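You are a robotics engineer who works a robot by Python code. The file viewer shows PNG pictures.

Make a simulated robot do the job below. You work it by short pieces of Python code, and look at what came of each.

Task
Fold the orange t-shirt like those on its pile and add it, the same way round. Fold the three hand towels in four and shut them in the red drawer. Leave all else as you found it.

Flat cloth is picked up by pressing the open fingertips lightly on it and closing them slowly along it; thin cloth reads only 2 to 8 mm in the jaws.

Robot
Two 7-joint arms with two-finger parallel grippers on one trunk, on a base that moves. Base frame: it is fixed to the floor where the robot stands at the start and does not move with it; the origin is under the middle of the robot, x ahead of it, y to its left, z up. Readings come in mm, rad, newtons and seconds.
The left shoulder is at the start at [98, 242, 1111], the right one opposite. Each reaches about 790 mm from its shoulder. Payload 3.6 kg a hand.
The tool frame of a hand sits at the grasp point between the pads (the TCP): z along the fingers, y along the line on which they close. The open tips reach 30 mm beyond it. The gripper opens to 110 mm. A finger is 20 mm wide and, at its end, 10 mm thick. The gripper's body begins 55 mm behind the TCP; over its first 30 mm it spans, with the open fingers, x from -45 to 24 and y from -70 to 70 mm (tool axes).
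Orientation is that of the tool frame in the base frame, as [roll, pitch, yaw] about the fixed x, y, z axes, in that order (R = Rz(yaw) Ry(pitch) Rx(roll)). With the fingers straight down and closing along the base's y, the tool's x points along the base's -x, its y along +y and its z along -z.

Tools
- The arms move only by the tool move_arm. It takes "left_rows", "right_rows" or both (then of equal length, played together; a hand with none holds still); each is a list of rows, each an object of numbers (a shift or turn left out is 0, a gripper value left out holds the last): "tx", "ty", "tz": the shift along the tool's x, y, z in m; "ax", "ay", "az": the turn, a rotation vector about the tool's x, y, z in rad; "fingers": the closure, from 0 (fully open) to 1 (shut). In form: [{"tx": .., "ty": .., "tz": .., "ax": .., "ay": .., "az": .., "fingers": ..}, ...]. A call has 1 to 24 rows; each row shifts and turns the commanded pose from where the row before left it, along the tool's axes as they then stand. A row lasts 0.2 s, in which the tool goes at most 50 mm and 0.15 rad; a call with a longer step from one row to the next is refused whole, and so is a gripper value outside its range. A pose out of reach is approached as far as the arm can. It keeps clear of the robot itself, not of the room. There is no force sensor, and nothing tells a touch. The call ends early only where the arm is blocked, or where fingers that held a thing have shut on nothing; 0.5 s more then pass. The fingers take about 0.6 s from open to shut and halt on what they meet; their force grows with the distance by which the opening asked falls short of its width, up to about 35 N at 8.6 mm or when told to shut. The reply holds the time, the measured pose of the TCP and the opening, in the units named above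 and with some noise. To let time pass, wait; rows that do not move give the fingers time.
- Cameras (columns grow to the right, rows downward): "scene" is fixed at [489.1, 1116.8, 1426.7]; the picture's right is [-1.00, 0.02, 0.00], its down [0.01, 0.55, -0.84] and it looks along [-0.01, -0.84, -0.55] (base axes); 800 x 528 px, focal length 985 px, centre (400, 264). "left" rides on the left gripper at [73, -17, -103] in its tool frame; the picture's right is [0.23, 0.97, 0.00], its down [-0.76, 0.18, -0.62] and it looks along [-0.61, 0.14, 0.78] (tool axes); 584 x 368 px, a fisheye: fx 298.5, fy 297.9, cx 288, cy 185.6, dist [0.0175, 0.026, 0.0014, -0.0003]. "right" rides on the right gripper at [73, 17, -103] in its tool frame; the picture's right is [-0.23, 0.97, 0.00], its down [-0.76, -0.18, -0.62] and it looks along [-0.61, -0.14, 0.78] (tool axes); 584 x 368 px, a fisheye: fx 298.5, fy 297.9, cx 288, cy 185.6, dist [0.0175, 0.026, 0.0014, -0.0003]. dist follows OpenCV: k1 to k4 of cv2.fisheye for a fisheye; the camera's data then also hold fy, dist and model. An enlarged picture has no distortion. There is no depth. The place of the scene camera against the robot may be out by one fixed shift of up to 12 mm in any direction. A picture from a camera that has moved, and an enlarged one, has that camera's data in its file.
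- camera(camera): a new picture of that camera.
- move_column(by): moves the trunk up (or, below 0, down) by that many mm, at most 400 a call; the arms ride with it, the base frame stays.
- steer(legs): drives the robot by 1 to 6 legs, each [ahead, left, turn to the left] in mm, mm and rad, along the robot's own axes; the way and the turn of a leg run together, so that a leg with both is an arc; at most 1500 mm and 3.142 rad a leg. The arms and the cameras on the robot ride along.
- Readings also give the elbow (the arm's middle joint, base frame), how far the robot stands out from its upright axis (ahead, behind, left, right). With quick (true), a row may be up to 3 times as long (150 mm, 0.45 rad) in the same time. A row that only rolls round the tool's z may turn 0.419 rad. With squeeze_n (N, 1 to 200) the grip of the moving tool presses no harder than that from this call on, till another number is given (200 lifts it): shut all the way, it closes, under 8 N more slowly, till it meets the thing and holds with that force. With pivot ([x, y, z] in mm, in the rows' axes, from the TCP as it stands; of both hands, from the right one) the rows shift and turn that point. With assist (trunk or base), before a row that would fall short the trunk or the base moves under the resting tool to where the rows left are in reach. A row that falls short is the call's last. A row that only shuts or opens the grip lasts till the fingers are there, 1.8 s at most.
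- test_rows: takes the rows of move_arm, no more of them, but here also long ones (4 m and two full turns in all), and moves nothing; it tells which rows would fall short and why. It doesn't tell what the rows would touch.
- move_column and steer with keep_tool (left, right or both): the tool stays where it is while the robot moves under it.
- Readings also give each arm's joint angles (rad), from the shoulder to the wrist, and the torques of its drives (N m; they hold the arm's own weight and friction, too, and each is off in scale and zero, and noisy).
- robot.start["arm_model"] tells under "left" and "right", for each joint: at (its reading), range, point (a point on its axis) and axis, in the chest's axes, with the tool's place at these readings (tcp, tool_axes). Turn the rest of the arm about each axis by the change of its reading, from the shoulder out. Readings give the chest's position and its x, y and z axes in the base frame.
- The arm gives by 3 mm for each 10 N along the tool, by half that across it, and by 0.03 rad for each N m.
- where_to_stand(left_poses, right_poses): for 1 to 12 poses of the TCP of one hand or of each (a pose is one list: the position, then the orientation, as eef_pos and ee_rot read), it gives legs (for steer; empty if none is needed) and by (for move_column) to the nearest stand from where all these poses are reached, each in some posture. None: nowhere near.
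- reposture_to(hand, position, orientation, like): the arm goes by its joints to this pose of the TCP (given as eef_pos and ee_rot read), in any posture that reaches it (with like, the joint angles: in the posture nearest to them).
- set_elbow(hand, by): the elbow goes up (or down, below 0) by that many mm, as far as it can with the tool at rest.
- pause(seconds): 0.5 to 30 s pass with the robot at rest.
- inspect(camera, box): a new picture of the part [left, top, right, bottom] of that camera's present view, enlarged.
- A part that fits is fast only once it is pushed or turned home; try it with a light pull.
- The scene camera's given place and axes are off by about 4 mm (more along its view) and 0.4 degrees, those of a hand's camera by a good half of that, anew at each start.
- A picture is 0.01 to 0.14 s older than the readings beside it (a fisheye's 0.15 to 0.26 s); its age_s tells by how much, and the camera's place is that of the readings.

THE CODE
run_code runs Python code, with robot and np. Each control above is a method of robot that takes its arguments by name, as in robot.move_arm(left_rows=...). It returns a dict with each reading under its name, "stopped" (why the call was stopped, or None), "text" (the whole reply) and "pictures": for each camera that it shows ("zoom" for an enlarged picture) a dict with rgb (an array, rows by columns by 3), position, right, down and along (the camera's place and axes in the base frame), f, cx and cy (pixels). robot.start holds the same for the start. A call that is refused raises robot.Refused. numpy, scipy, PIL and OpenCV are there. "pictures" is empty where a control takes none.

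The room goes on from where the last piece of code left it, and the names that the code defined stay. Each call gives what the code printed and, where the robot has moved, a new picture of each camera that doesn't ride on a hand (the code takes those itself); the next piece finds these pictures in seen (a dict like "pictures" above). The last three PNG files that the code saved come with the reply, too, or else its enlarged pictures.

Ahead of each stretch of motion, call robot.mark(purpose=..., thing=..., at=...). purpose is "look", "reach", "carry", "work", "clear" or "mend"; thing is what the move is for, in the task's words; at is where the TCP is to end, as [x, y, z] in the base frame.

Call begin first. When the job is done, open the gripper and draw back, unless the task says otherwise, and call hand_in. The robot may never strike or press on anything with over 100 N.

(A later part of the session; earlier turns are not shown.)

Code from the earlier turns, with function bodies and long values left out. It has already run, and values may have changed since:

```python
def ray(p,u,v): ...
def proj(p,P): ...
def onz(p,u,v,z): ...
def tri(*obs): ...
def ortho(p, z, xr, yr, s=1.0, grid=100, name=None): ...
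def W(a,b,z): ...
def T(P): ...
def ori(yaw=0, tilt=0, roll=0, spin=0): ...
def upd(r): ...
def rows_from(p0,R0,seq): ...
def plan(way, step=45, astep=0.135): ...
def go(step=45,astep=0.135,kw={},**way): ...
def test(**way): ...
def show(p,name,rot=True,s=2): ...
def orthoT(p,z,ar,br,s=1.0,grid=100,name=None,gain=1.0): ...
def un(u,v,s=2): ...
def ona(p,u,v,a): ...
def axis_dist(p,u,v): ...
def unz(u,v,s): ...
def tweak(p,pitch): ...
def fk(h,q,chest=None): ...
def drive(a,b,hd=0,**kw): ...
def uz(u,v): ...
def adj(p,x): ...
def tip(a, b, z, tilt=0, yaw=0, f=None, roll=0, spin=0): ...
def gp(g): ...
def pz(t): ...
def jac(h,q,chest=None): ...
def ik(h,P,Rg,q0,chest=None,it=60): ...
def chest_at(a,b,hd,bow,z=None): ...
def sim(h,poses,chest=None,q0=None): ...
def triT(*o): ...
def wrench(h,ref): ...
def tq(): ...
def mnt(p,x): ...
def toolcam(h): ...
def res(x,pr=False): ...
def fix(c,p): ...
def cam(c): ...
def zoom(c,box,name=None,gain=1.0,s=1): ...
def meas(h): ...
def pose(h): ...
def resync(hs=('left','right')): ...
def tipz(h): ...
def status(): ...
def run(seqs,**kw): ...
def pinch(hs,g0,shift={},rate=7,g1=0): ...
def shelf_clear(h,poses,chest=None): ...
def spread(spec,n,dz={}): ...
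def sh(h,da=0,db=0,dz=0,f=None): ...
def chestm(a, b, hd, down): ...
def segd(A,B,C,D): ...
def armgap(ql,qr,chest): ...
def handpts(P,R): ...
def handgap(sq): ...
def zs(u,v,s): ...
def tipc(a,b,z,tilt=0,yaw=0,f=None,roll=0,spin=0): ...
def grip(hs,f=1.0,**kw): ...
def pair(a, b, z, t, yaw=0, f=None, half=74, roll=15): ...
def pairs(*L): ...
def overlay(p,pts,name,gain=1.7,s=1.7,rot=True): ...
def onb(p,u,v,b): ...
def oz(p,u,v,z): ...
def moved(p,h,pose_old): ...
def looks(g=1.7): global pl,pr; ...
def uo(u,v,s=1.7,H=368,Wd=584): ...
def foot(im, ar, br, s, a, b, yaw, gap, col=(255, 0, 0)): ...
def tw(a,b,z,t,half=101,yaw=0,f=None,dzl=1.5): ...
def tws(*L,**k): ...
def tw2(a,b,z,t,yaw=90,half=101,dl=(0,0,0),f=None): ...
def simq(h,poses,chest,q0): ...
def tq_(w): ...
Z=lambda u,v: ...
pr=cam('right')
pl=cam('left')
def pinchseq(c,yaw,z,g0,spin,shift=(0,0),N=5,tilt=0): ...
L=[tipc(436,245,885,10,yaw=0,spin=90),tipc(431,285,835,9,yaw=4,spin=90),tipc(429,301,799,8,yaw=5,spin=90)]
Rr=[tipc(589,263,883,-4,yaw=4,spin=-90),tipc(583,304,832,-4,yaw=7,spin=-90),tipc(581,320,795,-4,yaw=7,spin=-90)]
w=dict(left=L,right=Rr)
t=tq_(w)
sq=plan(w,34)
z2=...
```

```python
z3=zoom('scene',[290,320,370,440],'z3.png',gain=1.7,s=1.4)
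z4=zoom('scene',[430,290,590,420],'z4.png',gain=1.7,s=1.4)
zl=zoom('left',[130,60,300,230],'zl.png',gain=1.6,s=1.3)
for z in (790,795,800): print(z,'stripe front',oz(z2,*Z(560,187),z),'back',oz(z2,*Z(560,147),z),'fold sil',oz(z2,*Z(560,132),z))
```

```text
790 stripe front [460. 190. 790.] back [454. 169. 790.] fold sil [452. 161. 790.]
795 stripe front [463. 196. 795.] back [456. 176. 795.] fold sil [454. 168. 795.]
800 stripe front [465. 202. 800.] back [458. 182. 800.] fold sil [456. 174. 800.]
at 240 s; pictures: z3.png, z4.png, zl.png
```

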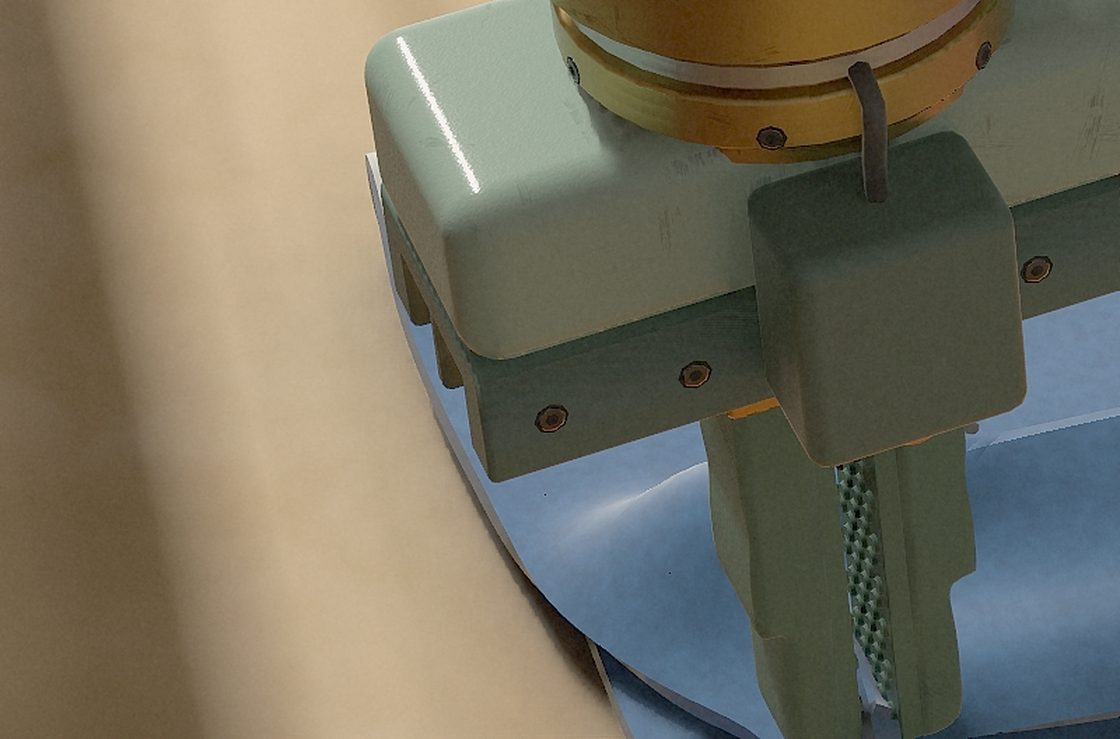

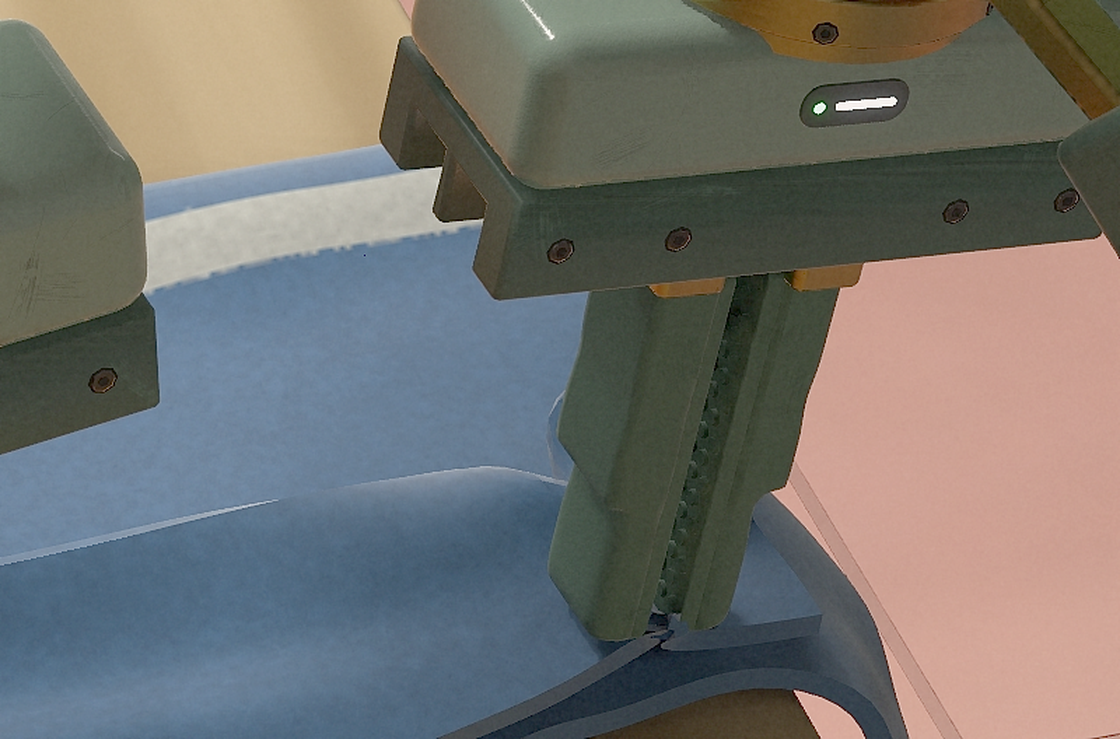

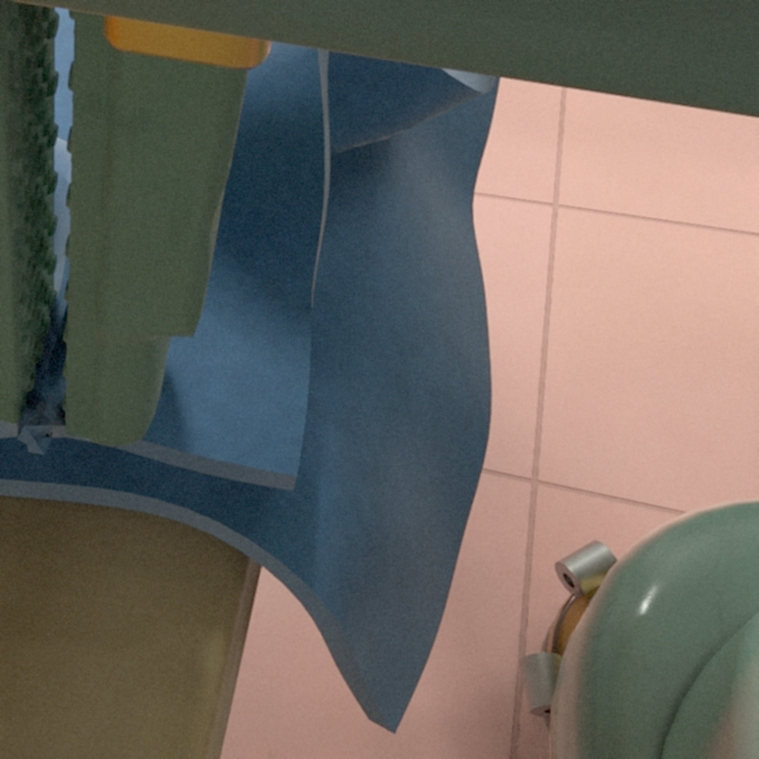

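```python
L=[tipc(434,270,860,9,yaw=5,spin=90),tipc(443,195,922,10,yaw=5,spin=90),tipc(449,150,900,10,yaw=5,spin=90)]
Rr=[tipc(585,289,857,-4,yaw=7,spin=-90),tipc(594,214,919,-4,yaw=7,spin=-90),tipc(600,169,897,-4,yaw=7,spin=-90)]
w=dict(left=L,right=Rr); t=tq_(w); print(t)
if 'every row' in t:
    robot.mark(purpose='mend',thing='blue hand towel',at=W(449,150,900).tolist())
    go(**w,step=38); status(); looks(1.4); ps=cam('scene')
    z2=zoom('scene',[280,200,640,500],'z2.png',gain=1.7,s=1.4)
```

```text
every row is in reach
left tip [449.4 149.  900.5] lag [ 0.3 -1.   0.5] z [ 0.18  0.02 -0.98] gap 4.3 elb [ 389.  435. 1112.] wr [ 411.  145. 1117.] q [ 1.61 -0.21 -1.58  1.64  1.91 -1.98  0.76]
right tip [599.5 168.1 896.9] lag [-0.4 -1.  -0. ] z [-0.07 -0.01 -1.  ] gap 4.3 elb [ 500.  -94. 1160.] wr [ 615.  169. 1117.] q [ 1.79  0.59 -1.74  1.61  2.2  -1.74  0.09]
base [ 56. 197.] 0.247 chest [ 119.  214. 1157.] bow 10.2 trunk [-270.0, 493.0] t 242.1 stopped None
at 243 s; pictures: scene, l.png, r.png, z2.png
```

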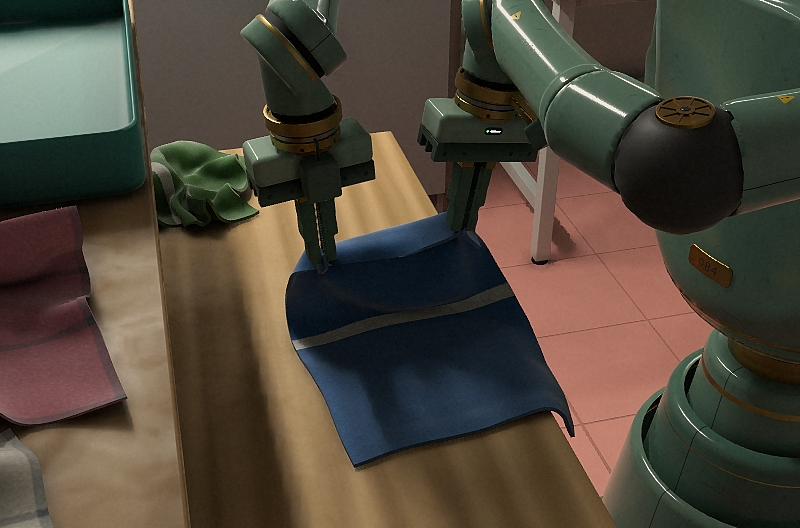

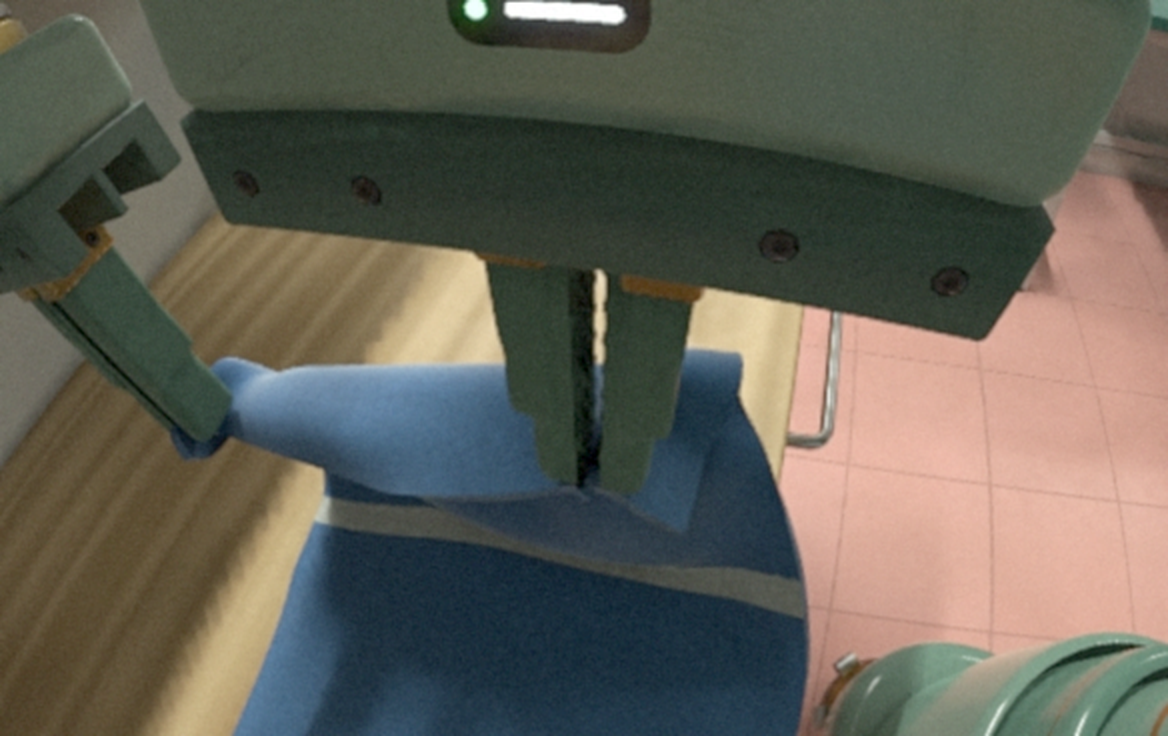

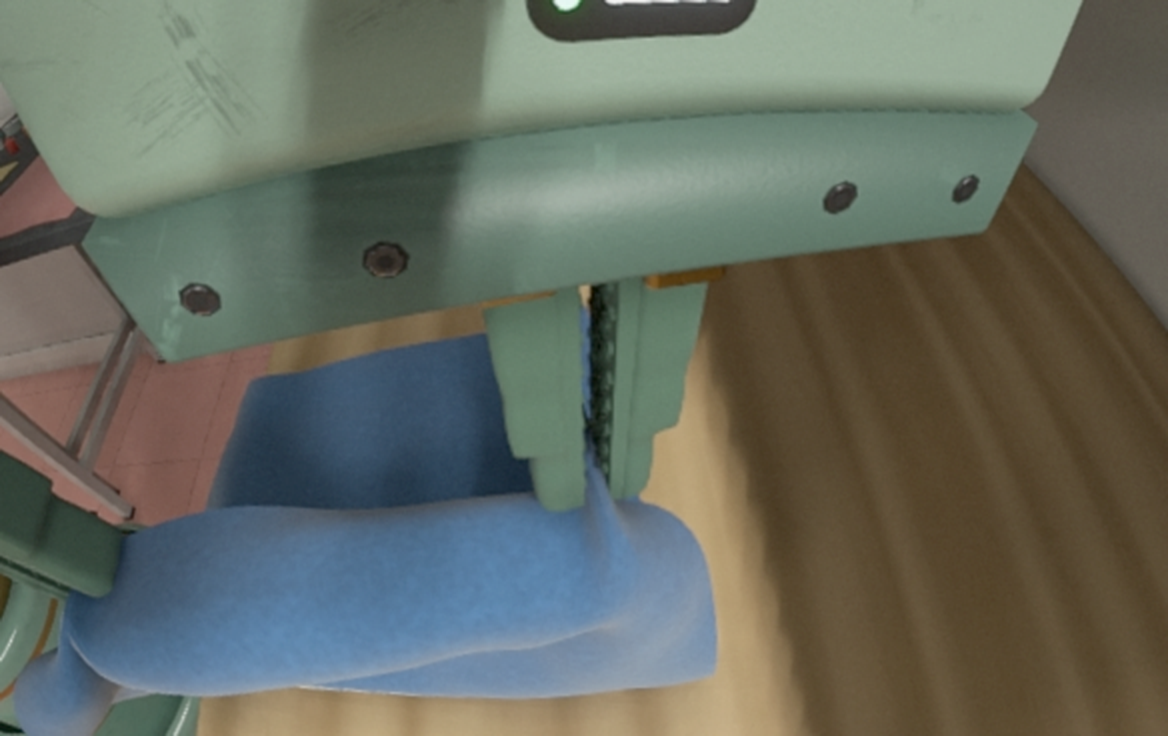

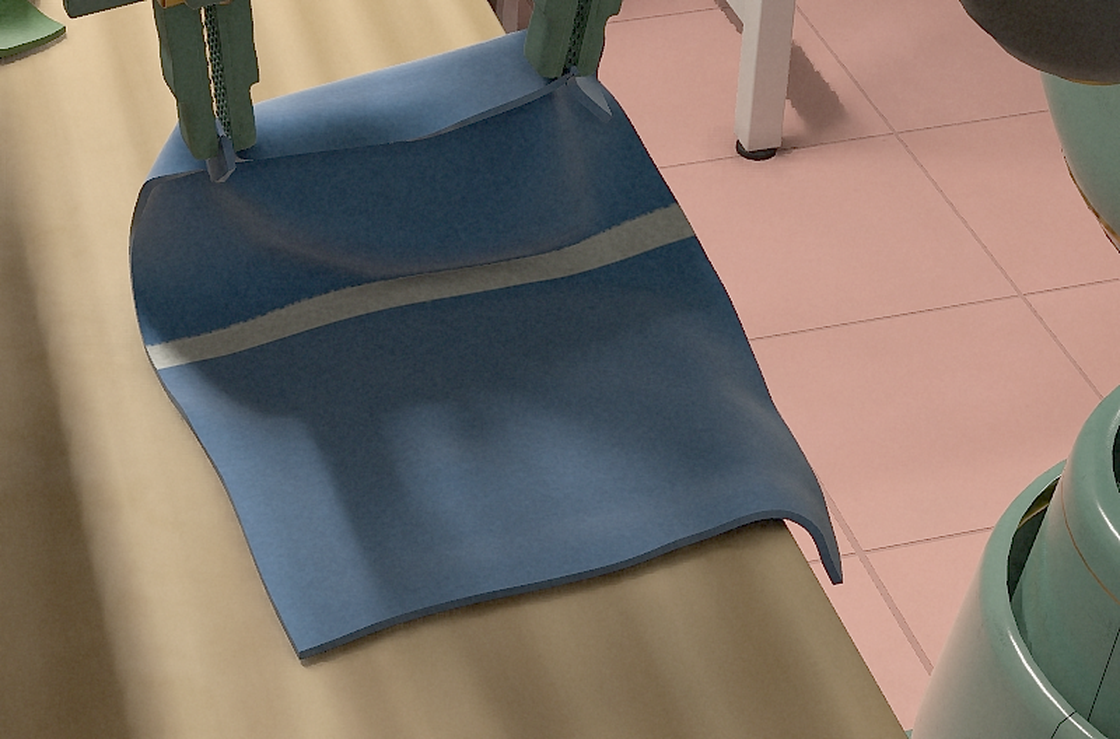

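```python
L=[tipc(442,207,876,10,yaw=5,spin=90),tipc(435,262,838,9,yaw=5,spin=90),tipc(429,301,801,8,yaw=5,spin=90)]
Rr=[tipc(593,226,873,-4,yaw=7,spin=-90),tipc(586,281,835,-4,yaw=7,spin=-90),tipc(581,320,797,-4,yaw=7,spin=-90)]
robot.mark(purpose='work',thing='blue hand towel',at=W(429,301,801).tolist())
go(left=L,right=Rr,step=34); status(); looks(1.4); ps=cam('scene')
z2=zoom('scene',[290,280,630,500],'z2.png',gain=1.7,s=1.4)
```

```text
left tip [429.1 300.4 801. ] lag [-0.1 -0.6 -0. ] z [ 0.15  0.01 -0.99] gap 4.3 elb [ 339.  581. 1035.] wr [ 397.  298. 1019.] q [ 1.36  0.29 -1.64  1.98  1.61 -1.88  0.58]
right tip [579.8 319.4 797.4] lag [-1.2 -0.7  0.4] z [-0.07 -0.01 -1.  ] gap 4.3 elb [ 493.   60. 1093.] wr [ 594.  321. 1017.] q [ 1.57  0.09 -1.76  1.12  2.03 -1.6   0.07]
base [ 56. 197.] 0.247 chest [ 119.  214. 1158.] bow 10.1 trunk [-270.0, 493.0] t 244.2 stopped None
at 244 s; pictures: scene, l.png, r.png, z2.png
```

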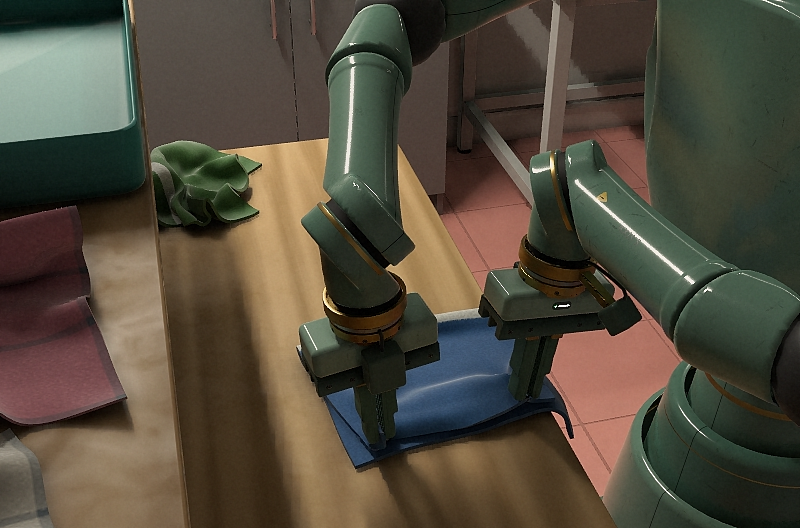

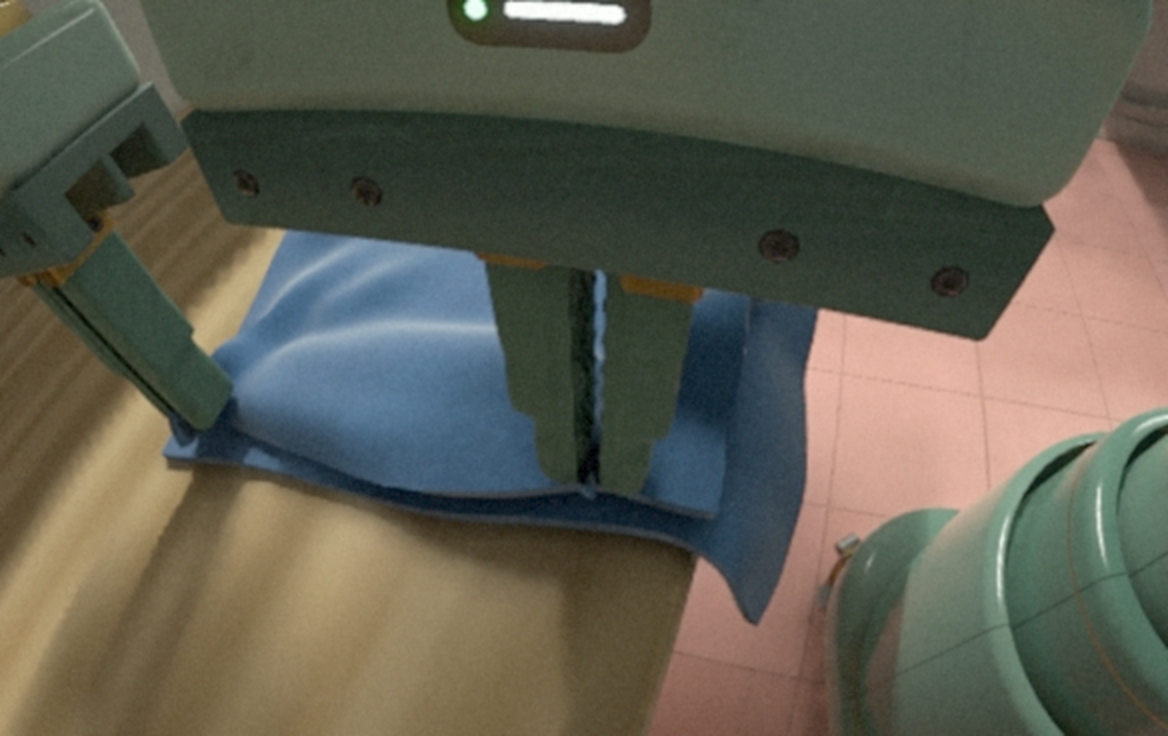

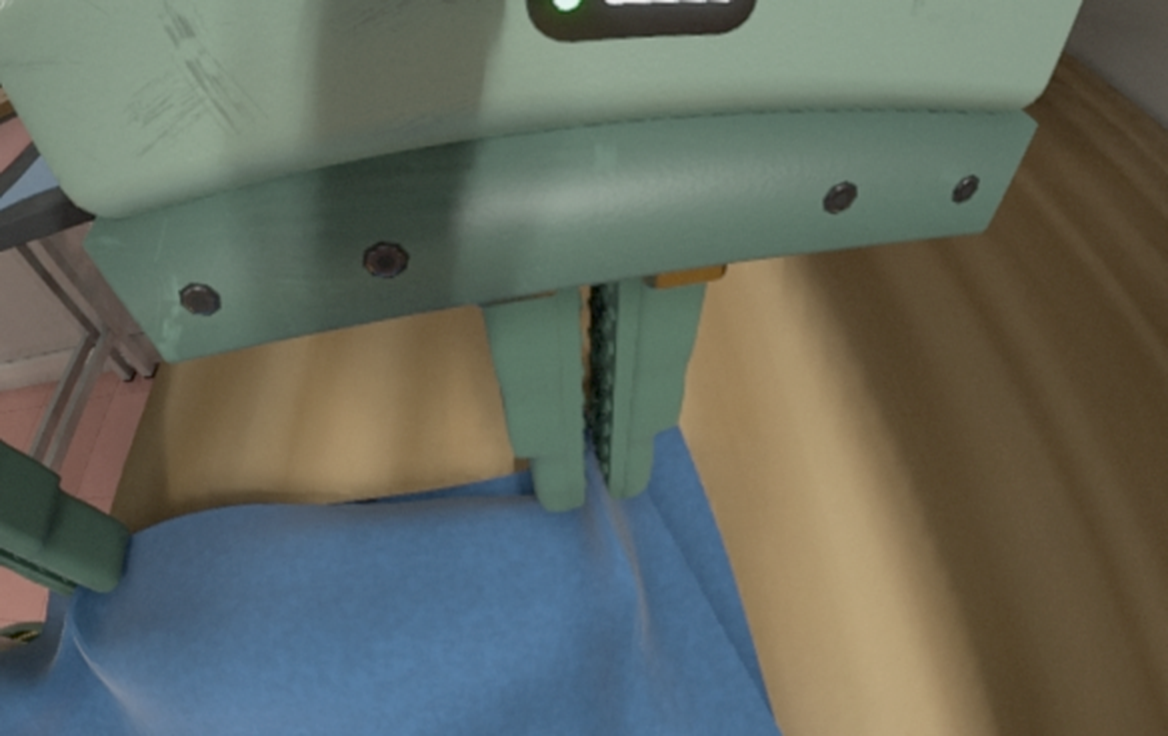

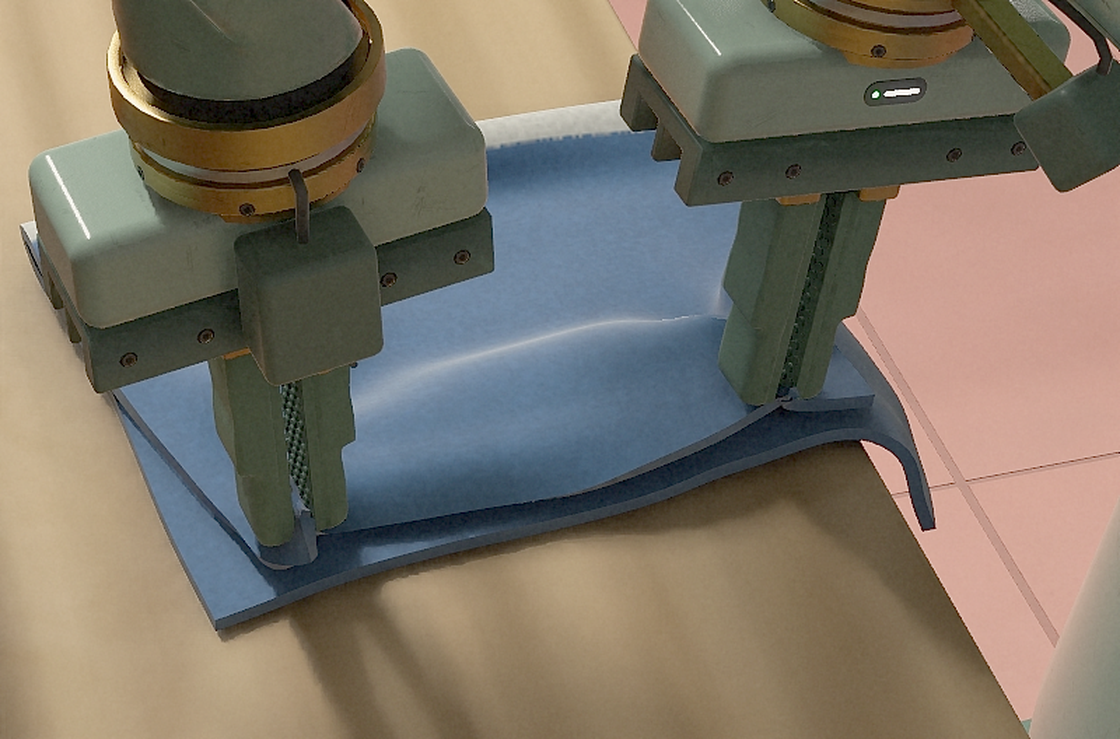

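```python
robot.mark(purpose='clear',thing='blue hand towel',at=W(400,280,860).tolist())
go(left=[tipc(428,303,792,4,yaw=5,spin=90)],right=[tipc(581,322,788,-3,yaw=7,spin=-90)])
grip(['left','right'],gp(36))
L=[tipc(424,302,815,6,yaw=5,spin=90),tipc(400,290,865,25,yaw=3,spin=90,f=gp(70))]
Rr=[tipc(584,320,815,-2,yaw=7,spin=-90),tipc(590,230,880,5,yaw=0,spin=-90)]
print(handgap(plan(dict(left=L,right=Rr))))
go(left=L,right=Rr); status(); looks(1.4); ps=cam('scene')
z2=zoom('scene',[280,280,620,500],'z2.png',gain=1.7,s=1.4)
```

```text
[39, 49, 69, 87]
left tip [399.6 289.2 864.4] lag [-0.5 -0.6 -0.6] z [ 0.43  0.02 -0.9 ] gap 70.4 elb [ 362.  569. 1082.] wr [ 306.  285. 1064.] q [ 1.53  0.23 -1.76  2.31  1.54 -2.07  1.03]
right tip [589.3 229.  880.1] lag [-0.8 -1.   0.1] z [ 0.09  0.   -1.  ] gap 36.4 elb [ 508.  -48. 1162.] wr [ 569.  228. 1099.] q [ 1.8   0.44 -1.81  1.66  1.98 -1.6   0.38]
base [ 56. 197.] 0.247 chest [ 119.  214. 1156.] bow 10.2 trunk [-270.0, 493.0] t 251.4 stopped None
at 251 s; pictures: scene, l.png, r.png, z2.png
```

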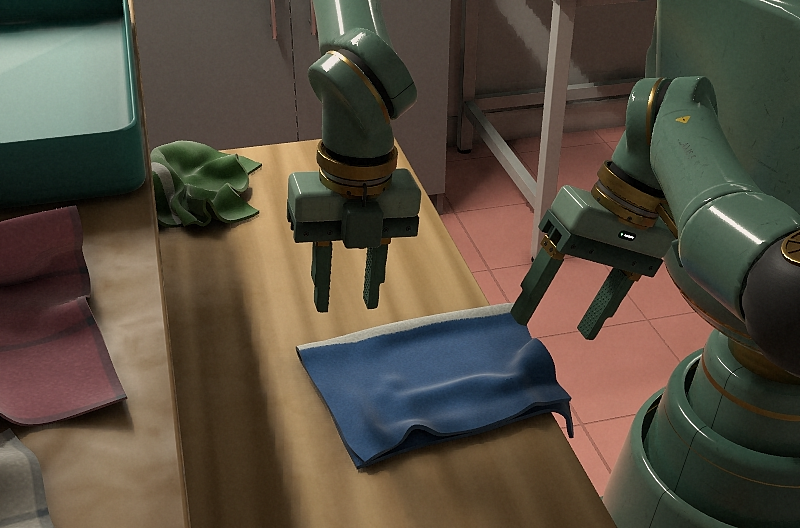

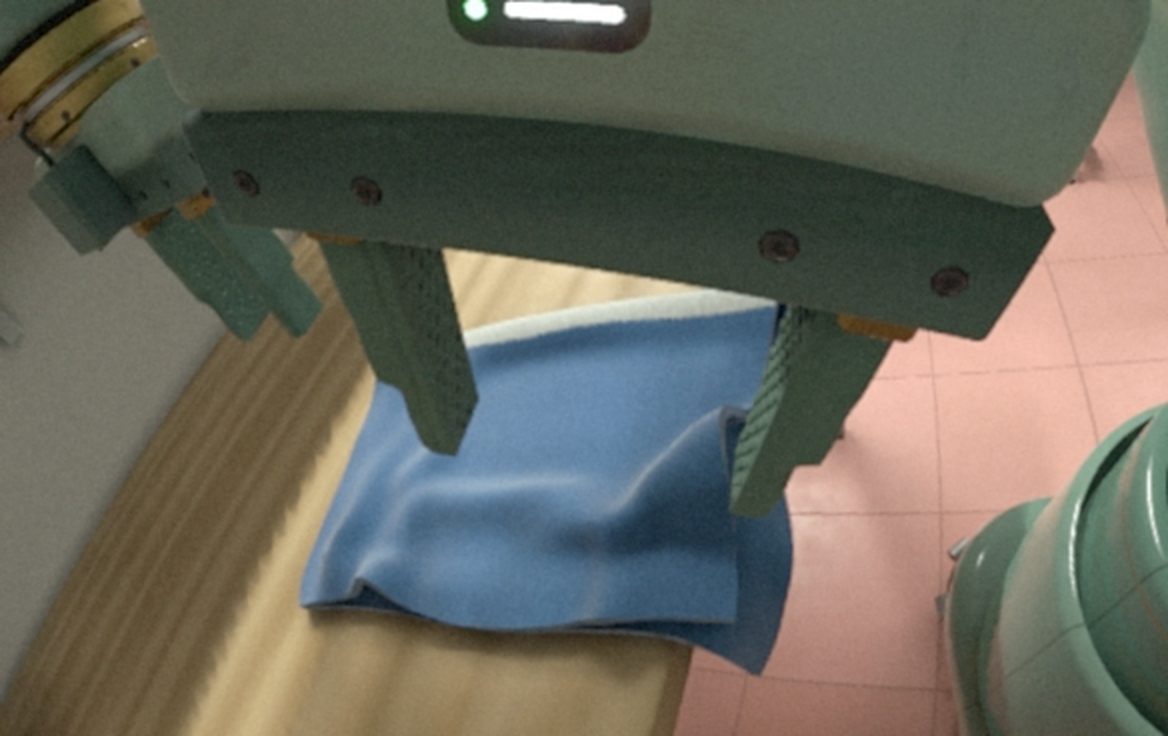

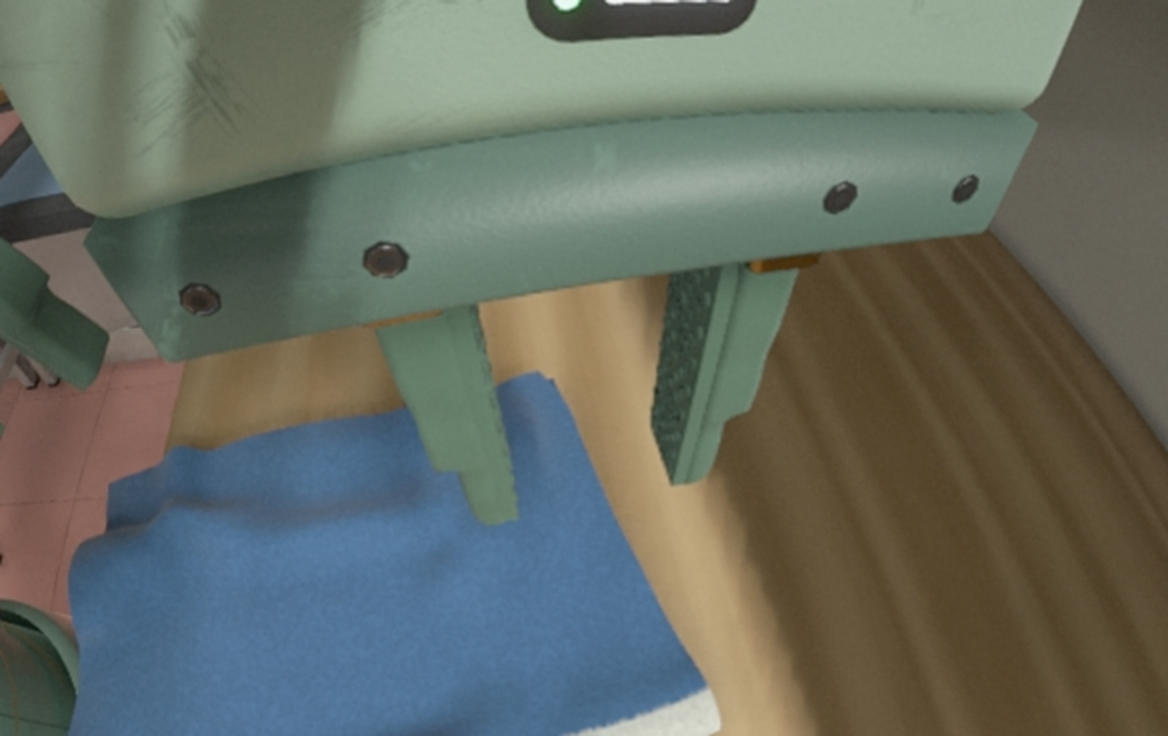

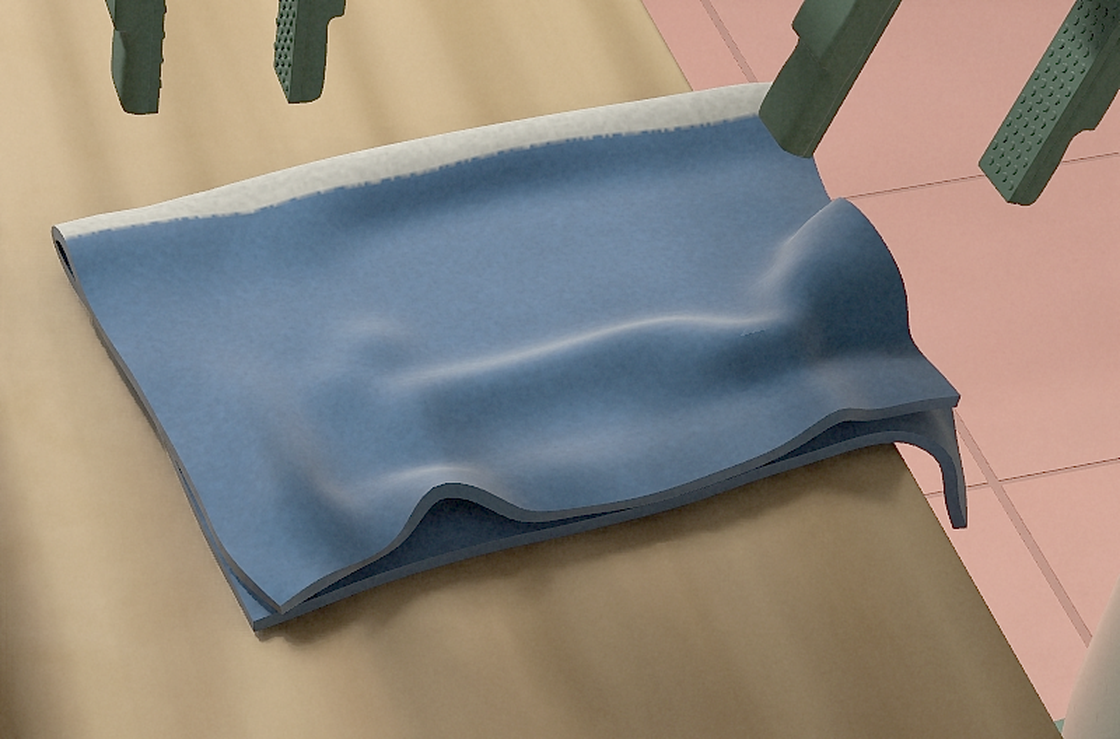

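```python
print('near side',triT((pl,*un(736,622)),(z2,*Z(958,400))),triT((pl,*un(762,674)),(z2,*Z(960,527))),triT((pl,*un(727,408)),(z2,*Z(840,198))))
robot.mark(purpose='reach',thing='blue hand towel',at=W(350,218,778).tolist())
drive(-95,10,0); resync()
L=[tipc(325,150,835,52,yaw=4,spin=90,f=gp(70)),tipc(345,214,781,76,yaw=6,spin=90)]
w=dict(left=L); t=tq_(w); print(t); sim('left',L)
if 'every row' in t:
    go(**w); status(); looks(1.4); ps=cam('scene')
    z2=zoom('scene',[440,260,680,460],'z2.png',gain=1.7,s=1.3)
```

```text
near side (array([382.2, 305.8, 781.1]), [0.9, 0.9]) (array([380.1, 314.3, 737. ]), [1.2, 1.2]) (array([392.6, 229.5, 802.2]), [0.2, 0.2])
every row is in reach
left [301. 148. 853.] err 0 worst 0 q [ 1.44  0.55 -2.11  2.4   0.9  -2.27  1.33] elb [ 250.  397. 1055.] wr [152. 138. 970.] d 272.0
left [316. 211. 788.] err 0 worst 0 q [ 1.24  0.59 -2.36  2.08  0.35 -2.38  1.58] elb [ 215.  411. 1004.] wr [133. 192. 834.] d 356.0
left tip [345.3 214.5 781. ] lag [0.3 0.5 0. ] z [ 0.96  0.1  -0.24] gap 70.4 elb [199. 425. 993.] wr [133. 192. 835.] q [ 1.17  0.64 -2.26  2.08  0.23 -2.31  1.45]
right tip [430.2 -83.6 879.7] lag [ 0.4  0.6 -0.1] z [ 0.08 -0.02 -1.  ] gap 36.4 elb [ 286. -332. 1162.] wr [ 411.  -79. 1099.] q [ 1.8   0.44 -1.81  1.66  1.99 -1.6   0.38]
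base [-97.  14.] 0.001 chest [ -30.   15. 1157.] bow 10.2 trunk [-269.0, 494.0] t 256.2 stopped None
at 256 s; pictures: scene, l.png, r.png, z2.png
```

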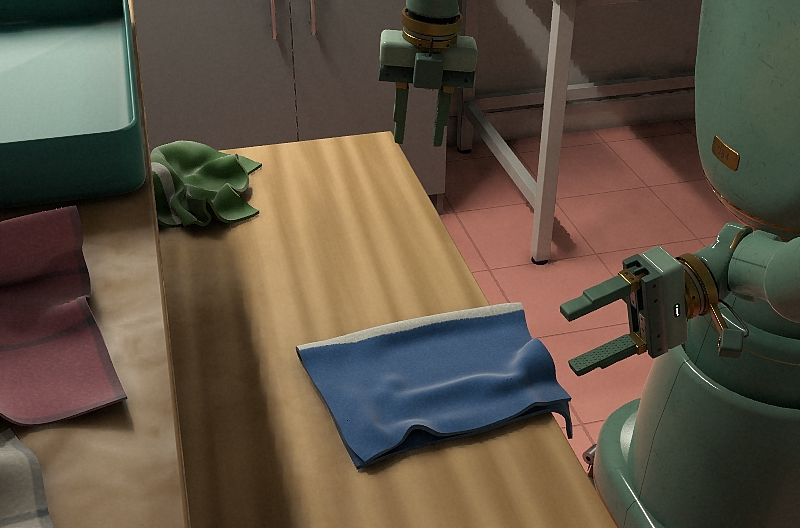

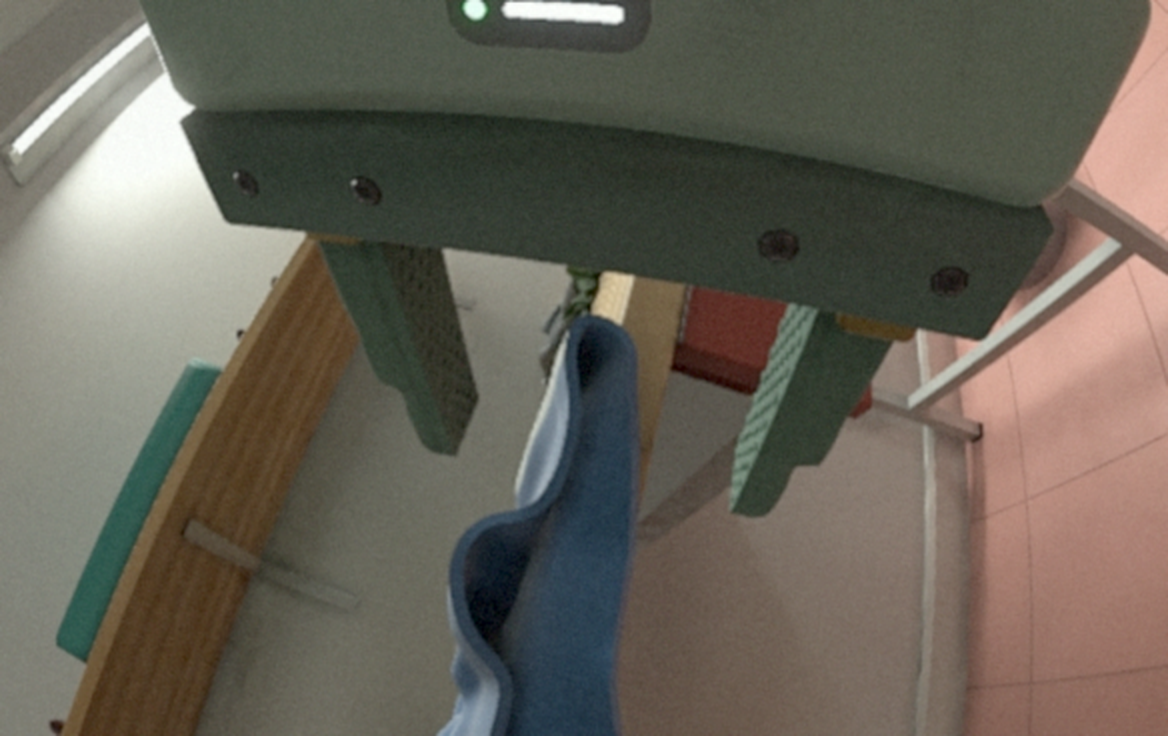

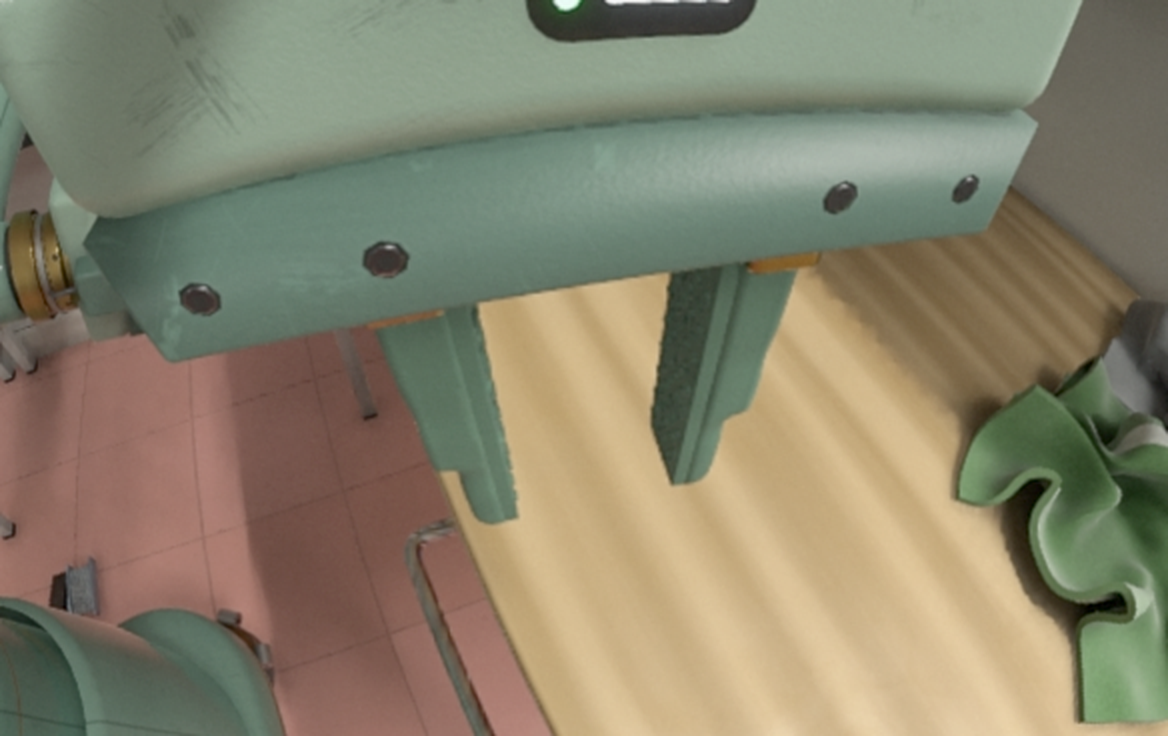

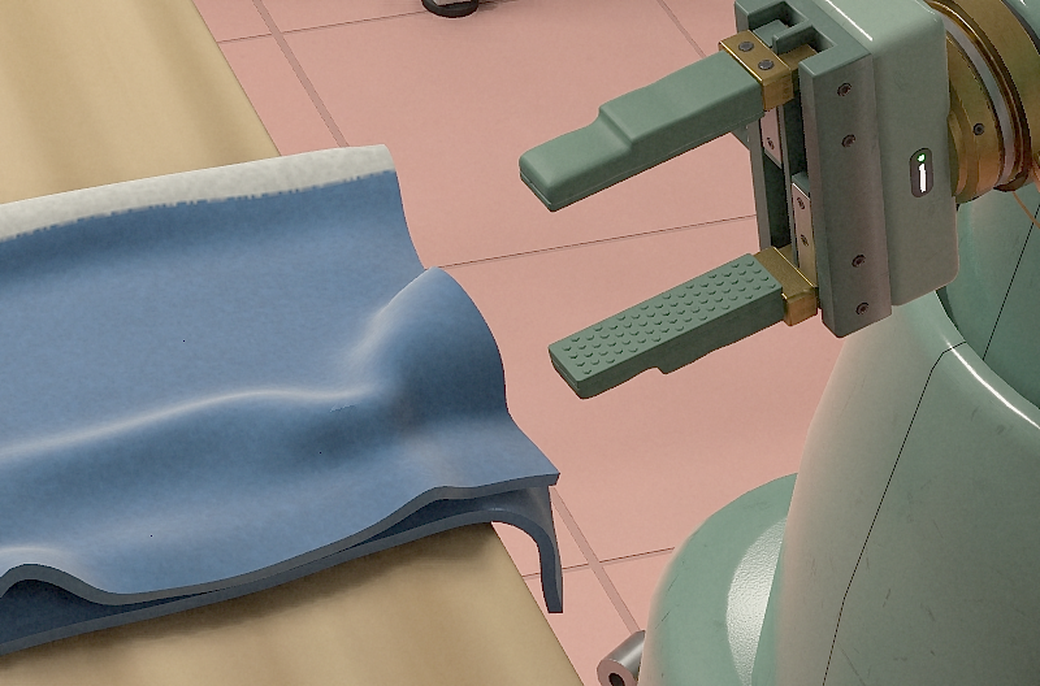

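```python
Z3=lambda u,v: zs(u,v,1.3)
for z in (780,786,792): print(z,[oz(z2,*Z3(*x),z) for x in ((388,150),(400,200),(412,240),(422,266))])
for a in (380,390,400): print(a,'top',[ona(pl,*un(*x),a) for x in ((575,330),(577,420),(553,500),(490,522),(457,565),(500,670))],'low',[ona(pl,*un(*x),a) for x in ((636,350),(640,450),(632,560),(616,690))])
print('table edge',[ona(pl,*un(*x),406) for x in ((634,278),(622,322),(684,286),(645,480))])
```

```text
780 [array([372., 140., 780.]), array([378., 167., 780.]), array([382., 188., 780.]), array([384., 201., 780.])]
786 [array([376., 148., 786.]), array([382., 175., 786.]), array([385., 195., 786.]), array([387., 208., 786.])]
792 [array([379., 156., 792.]), array([385., 182., 792.]), array([389., 202., 792.]), array([390., 215., 792.])]
380 top [array([380., 158., 798.]), array([380., 192., 788.]), array([380., 220., 788.]), array([380., 233., 804.]), array([380., 249., 809.]), array([380., 274., 788.])] low [array([380., 158., 775.]), array([380., 195., 765.]), array([380., 231., 759.]), array([380., 271., 755.])]
390 top [array([390., 152., 798.]), array([390., 187., 787.]), array([390., 217., 787.]), array([390., 231., 804.]), array([390., 247., 810.]), array([390., 274., 788.])] low [array([390., 151., 773.]), array([390., 190., 763.]), array([390., 229., 757.]), array([390., 270., 752.])]
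400 top [array([400., 145., 798.]), array([400., 182., 787.]), array([400., 214., 786.]), array([400., 228., 804.]), array([400., 246., 810.]), array([400., 274., 787.])] low [array([400., 145., 772.]), array([400., 186., 761.]), array([400., 226., 755.]), array([400., 270., 749.])]
table edge [array([406., 104., 780.]), array([406., 129., 780.]), array([406.,  99., 757.]), array([406., 194., 756.])]
at 256 s; pictures: none, as the robot has not moved
```

```python
robot.mark(purpose='reach',thing='blue hand towel',at=W(402,211,786).tolist())
go(left=[tipc(402,211,785,76,yaw=6,spin=90)],step=30)
grip(['left']); status()
zl=zoom('left',[180,0,400,220],'zl.png',gain=1.6,s=1.3)
z2=zoom('scene',[440,260,680,460],'z2.png',gain=1.7,s=1.3)
```

```text
left tip [402.3 211.  785.7] lag [ 0.3 -0.   0.7] z [ 0.97  0.1  -0.24] gap 5.0 elb [ 220.  417. 1015.] wr [189. 189. 839.] q [ 1.28  0.61 -2.24  1.98  0.22 -2.09  1.35]
right tip [430.2 -83.8 879.7] lag [ 0.4  0.5 -0.1] z [ 0.08 -0.02 -1.  ] gap 36.4 elb [ 286. -332. 1162.] wr [ 411.  -79. 1100.] q [ 1.8   0.44 -1.81  1.66  1.99 -1.6   0.38]
base [-97.  14.] 0.001 chest [ -29.   14. 1156.] bow 10.2 trunk [-269.0, 494.0] t 257.8 stopped None
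at 258 s; pictures: scene, zl.png, z2.png
```

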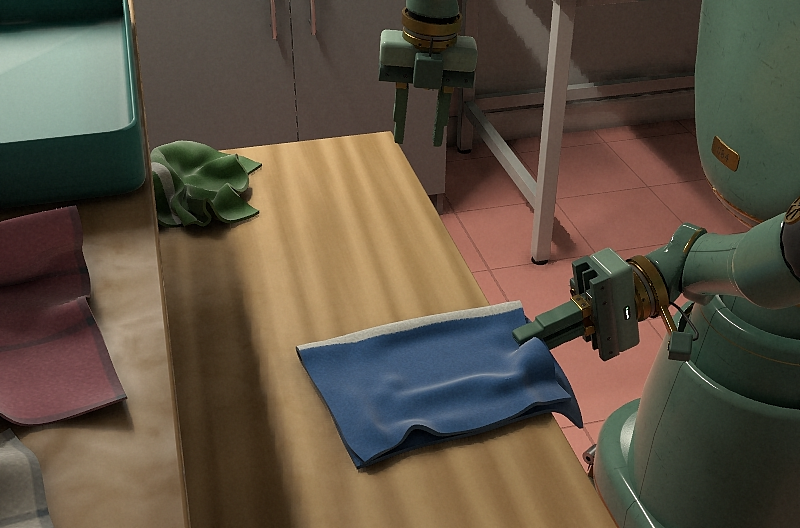

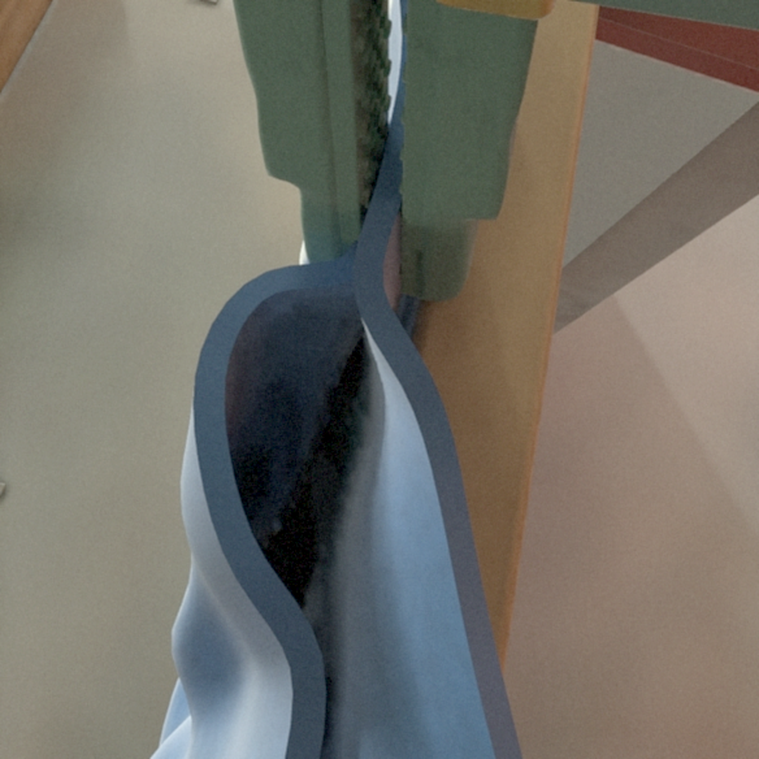

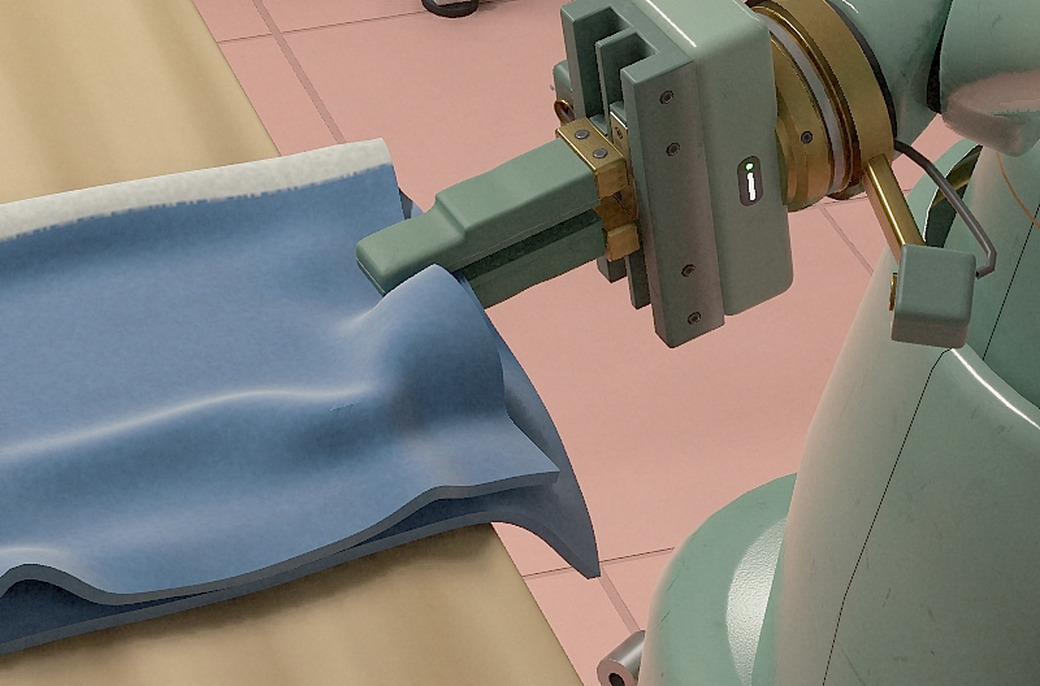

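```python
L=[tipc(392,225,840,64,yaw=4,spin=90),tipc(378,262,930,46,yaw=2,spin=90),tipc(368,290,985,35,yaw=0,spin=90)]
w=dict(left=L); t=tq_(w); print(t); sim('left',L)
if 'every row' in t:
    robot.mark(purpose='work',thing='blue hand towel',at=W(368,290,985).tolist())
    go(**w,step=40); status(); looks(1.4); ps=cam('scene')
```

```text
every row is in reach
left [365. 223. 853.] err 0 worst 0 q [ 1.54  0.77 -2.26  2.29  0.4  -1.91  1.15] elb [ 219.  458. 1086.] wr [195. 211. 936.] d 302.0
left [356. 261. 951.] err 2 worst 2 q [ 2.06  1.06 -2.25  2.51  0.92 -1.49  0.63] elb [ 158.  518. 1189.] wr [ 222.  256. 1083.] d 243.0
left [ 351.  290. 1010.] err 0 worst 0 q [ 2.38  1.21 -2.22  2.46  1.46 -1.4   0.18] elb [ 105.  540. 1218.] wr [ 242.  290. 1165.] d 255.0
left tip [367.9 289.8 985.7] lag [-0.2 -0.2  0.6] z [ 0.57  0.   -0.82] gap 4.9 elb [ 106.  544. 1190.] wr [ 241.  290. 1166.] q [ 2.15  1.25 -1.95  2.47  1.5  -1.52  0.18]
right tip [430.2 -83.5 879.7] lag [ 0.4  0.7 -0.1] z [ 0.08 -0.02 -1.  ] gap 36.4 elb [ 286. -332. 1162.] wr [ 411.  -79. 1099.] q [ 1.8   0.44 -1.81  1.66  1.99 -1.6   0.38]
base [-97.  13.] 0.001 chest [ -29.   15. 1155.] bow 10.2 trunk [-269.0, 494.0] t 260.0 stopped None
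at 261 s; pictures: scene, l.png, r.png
```

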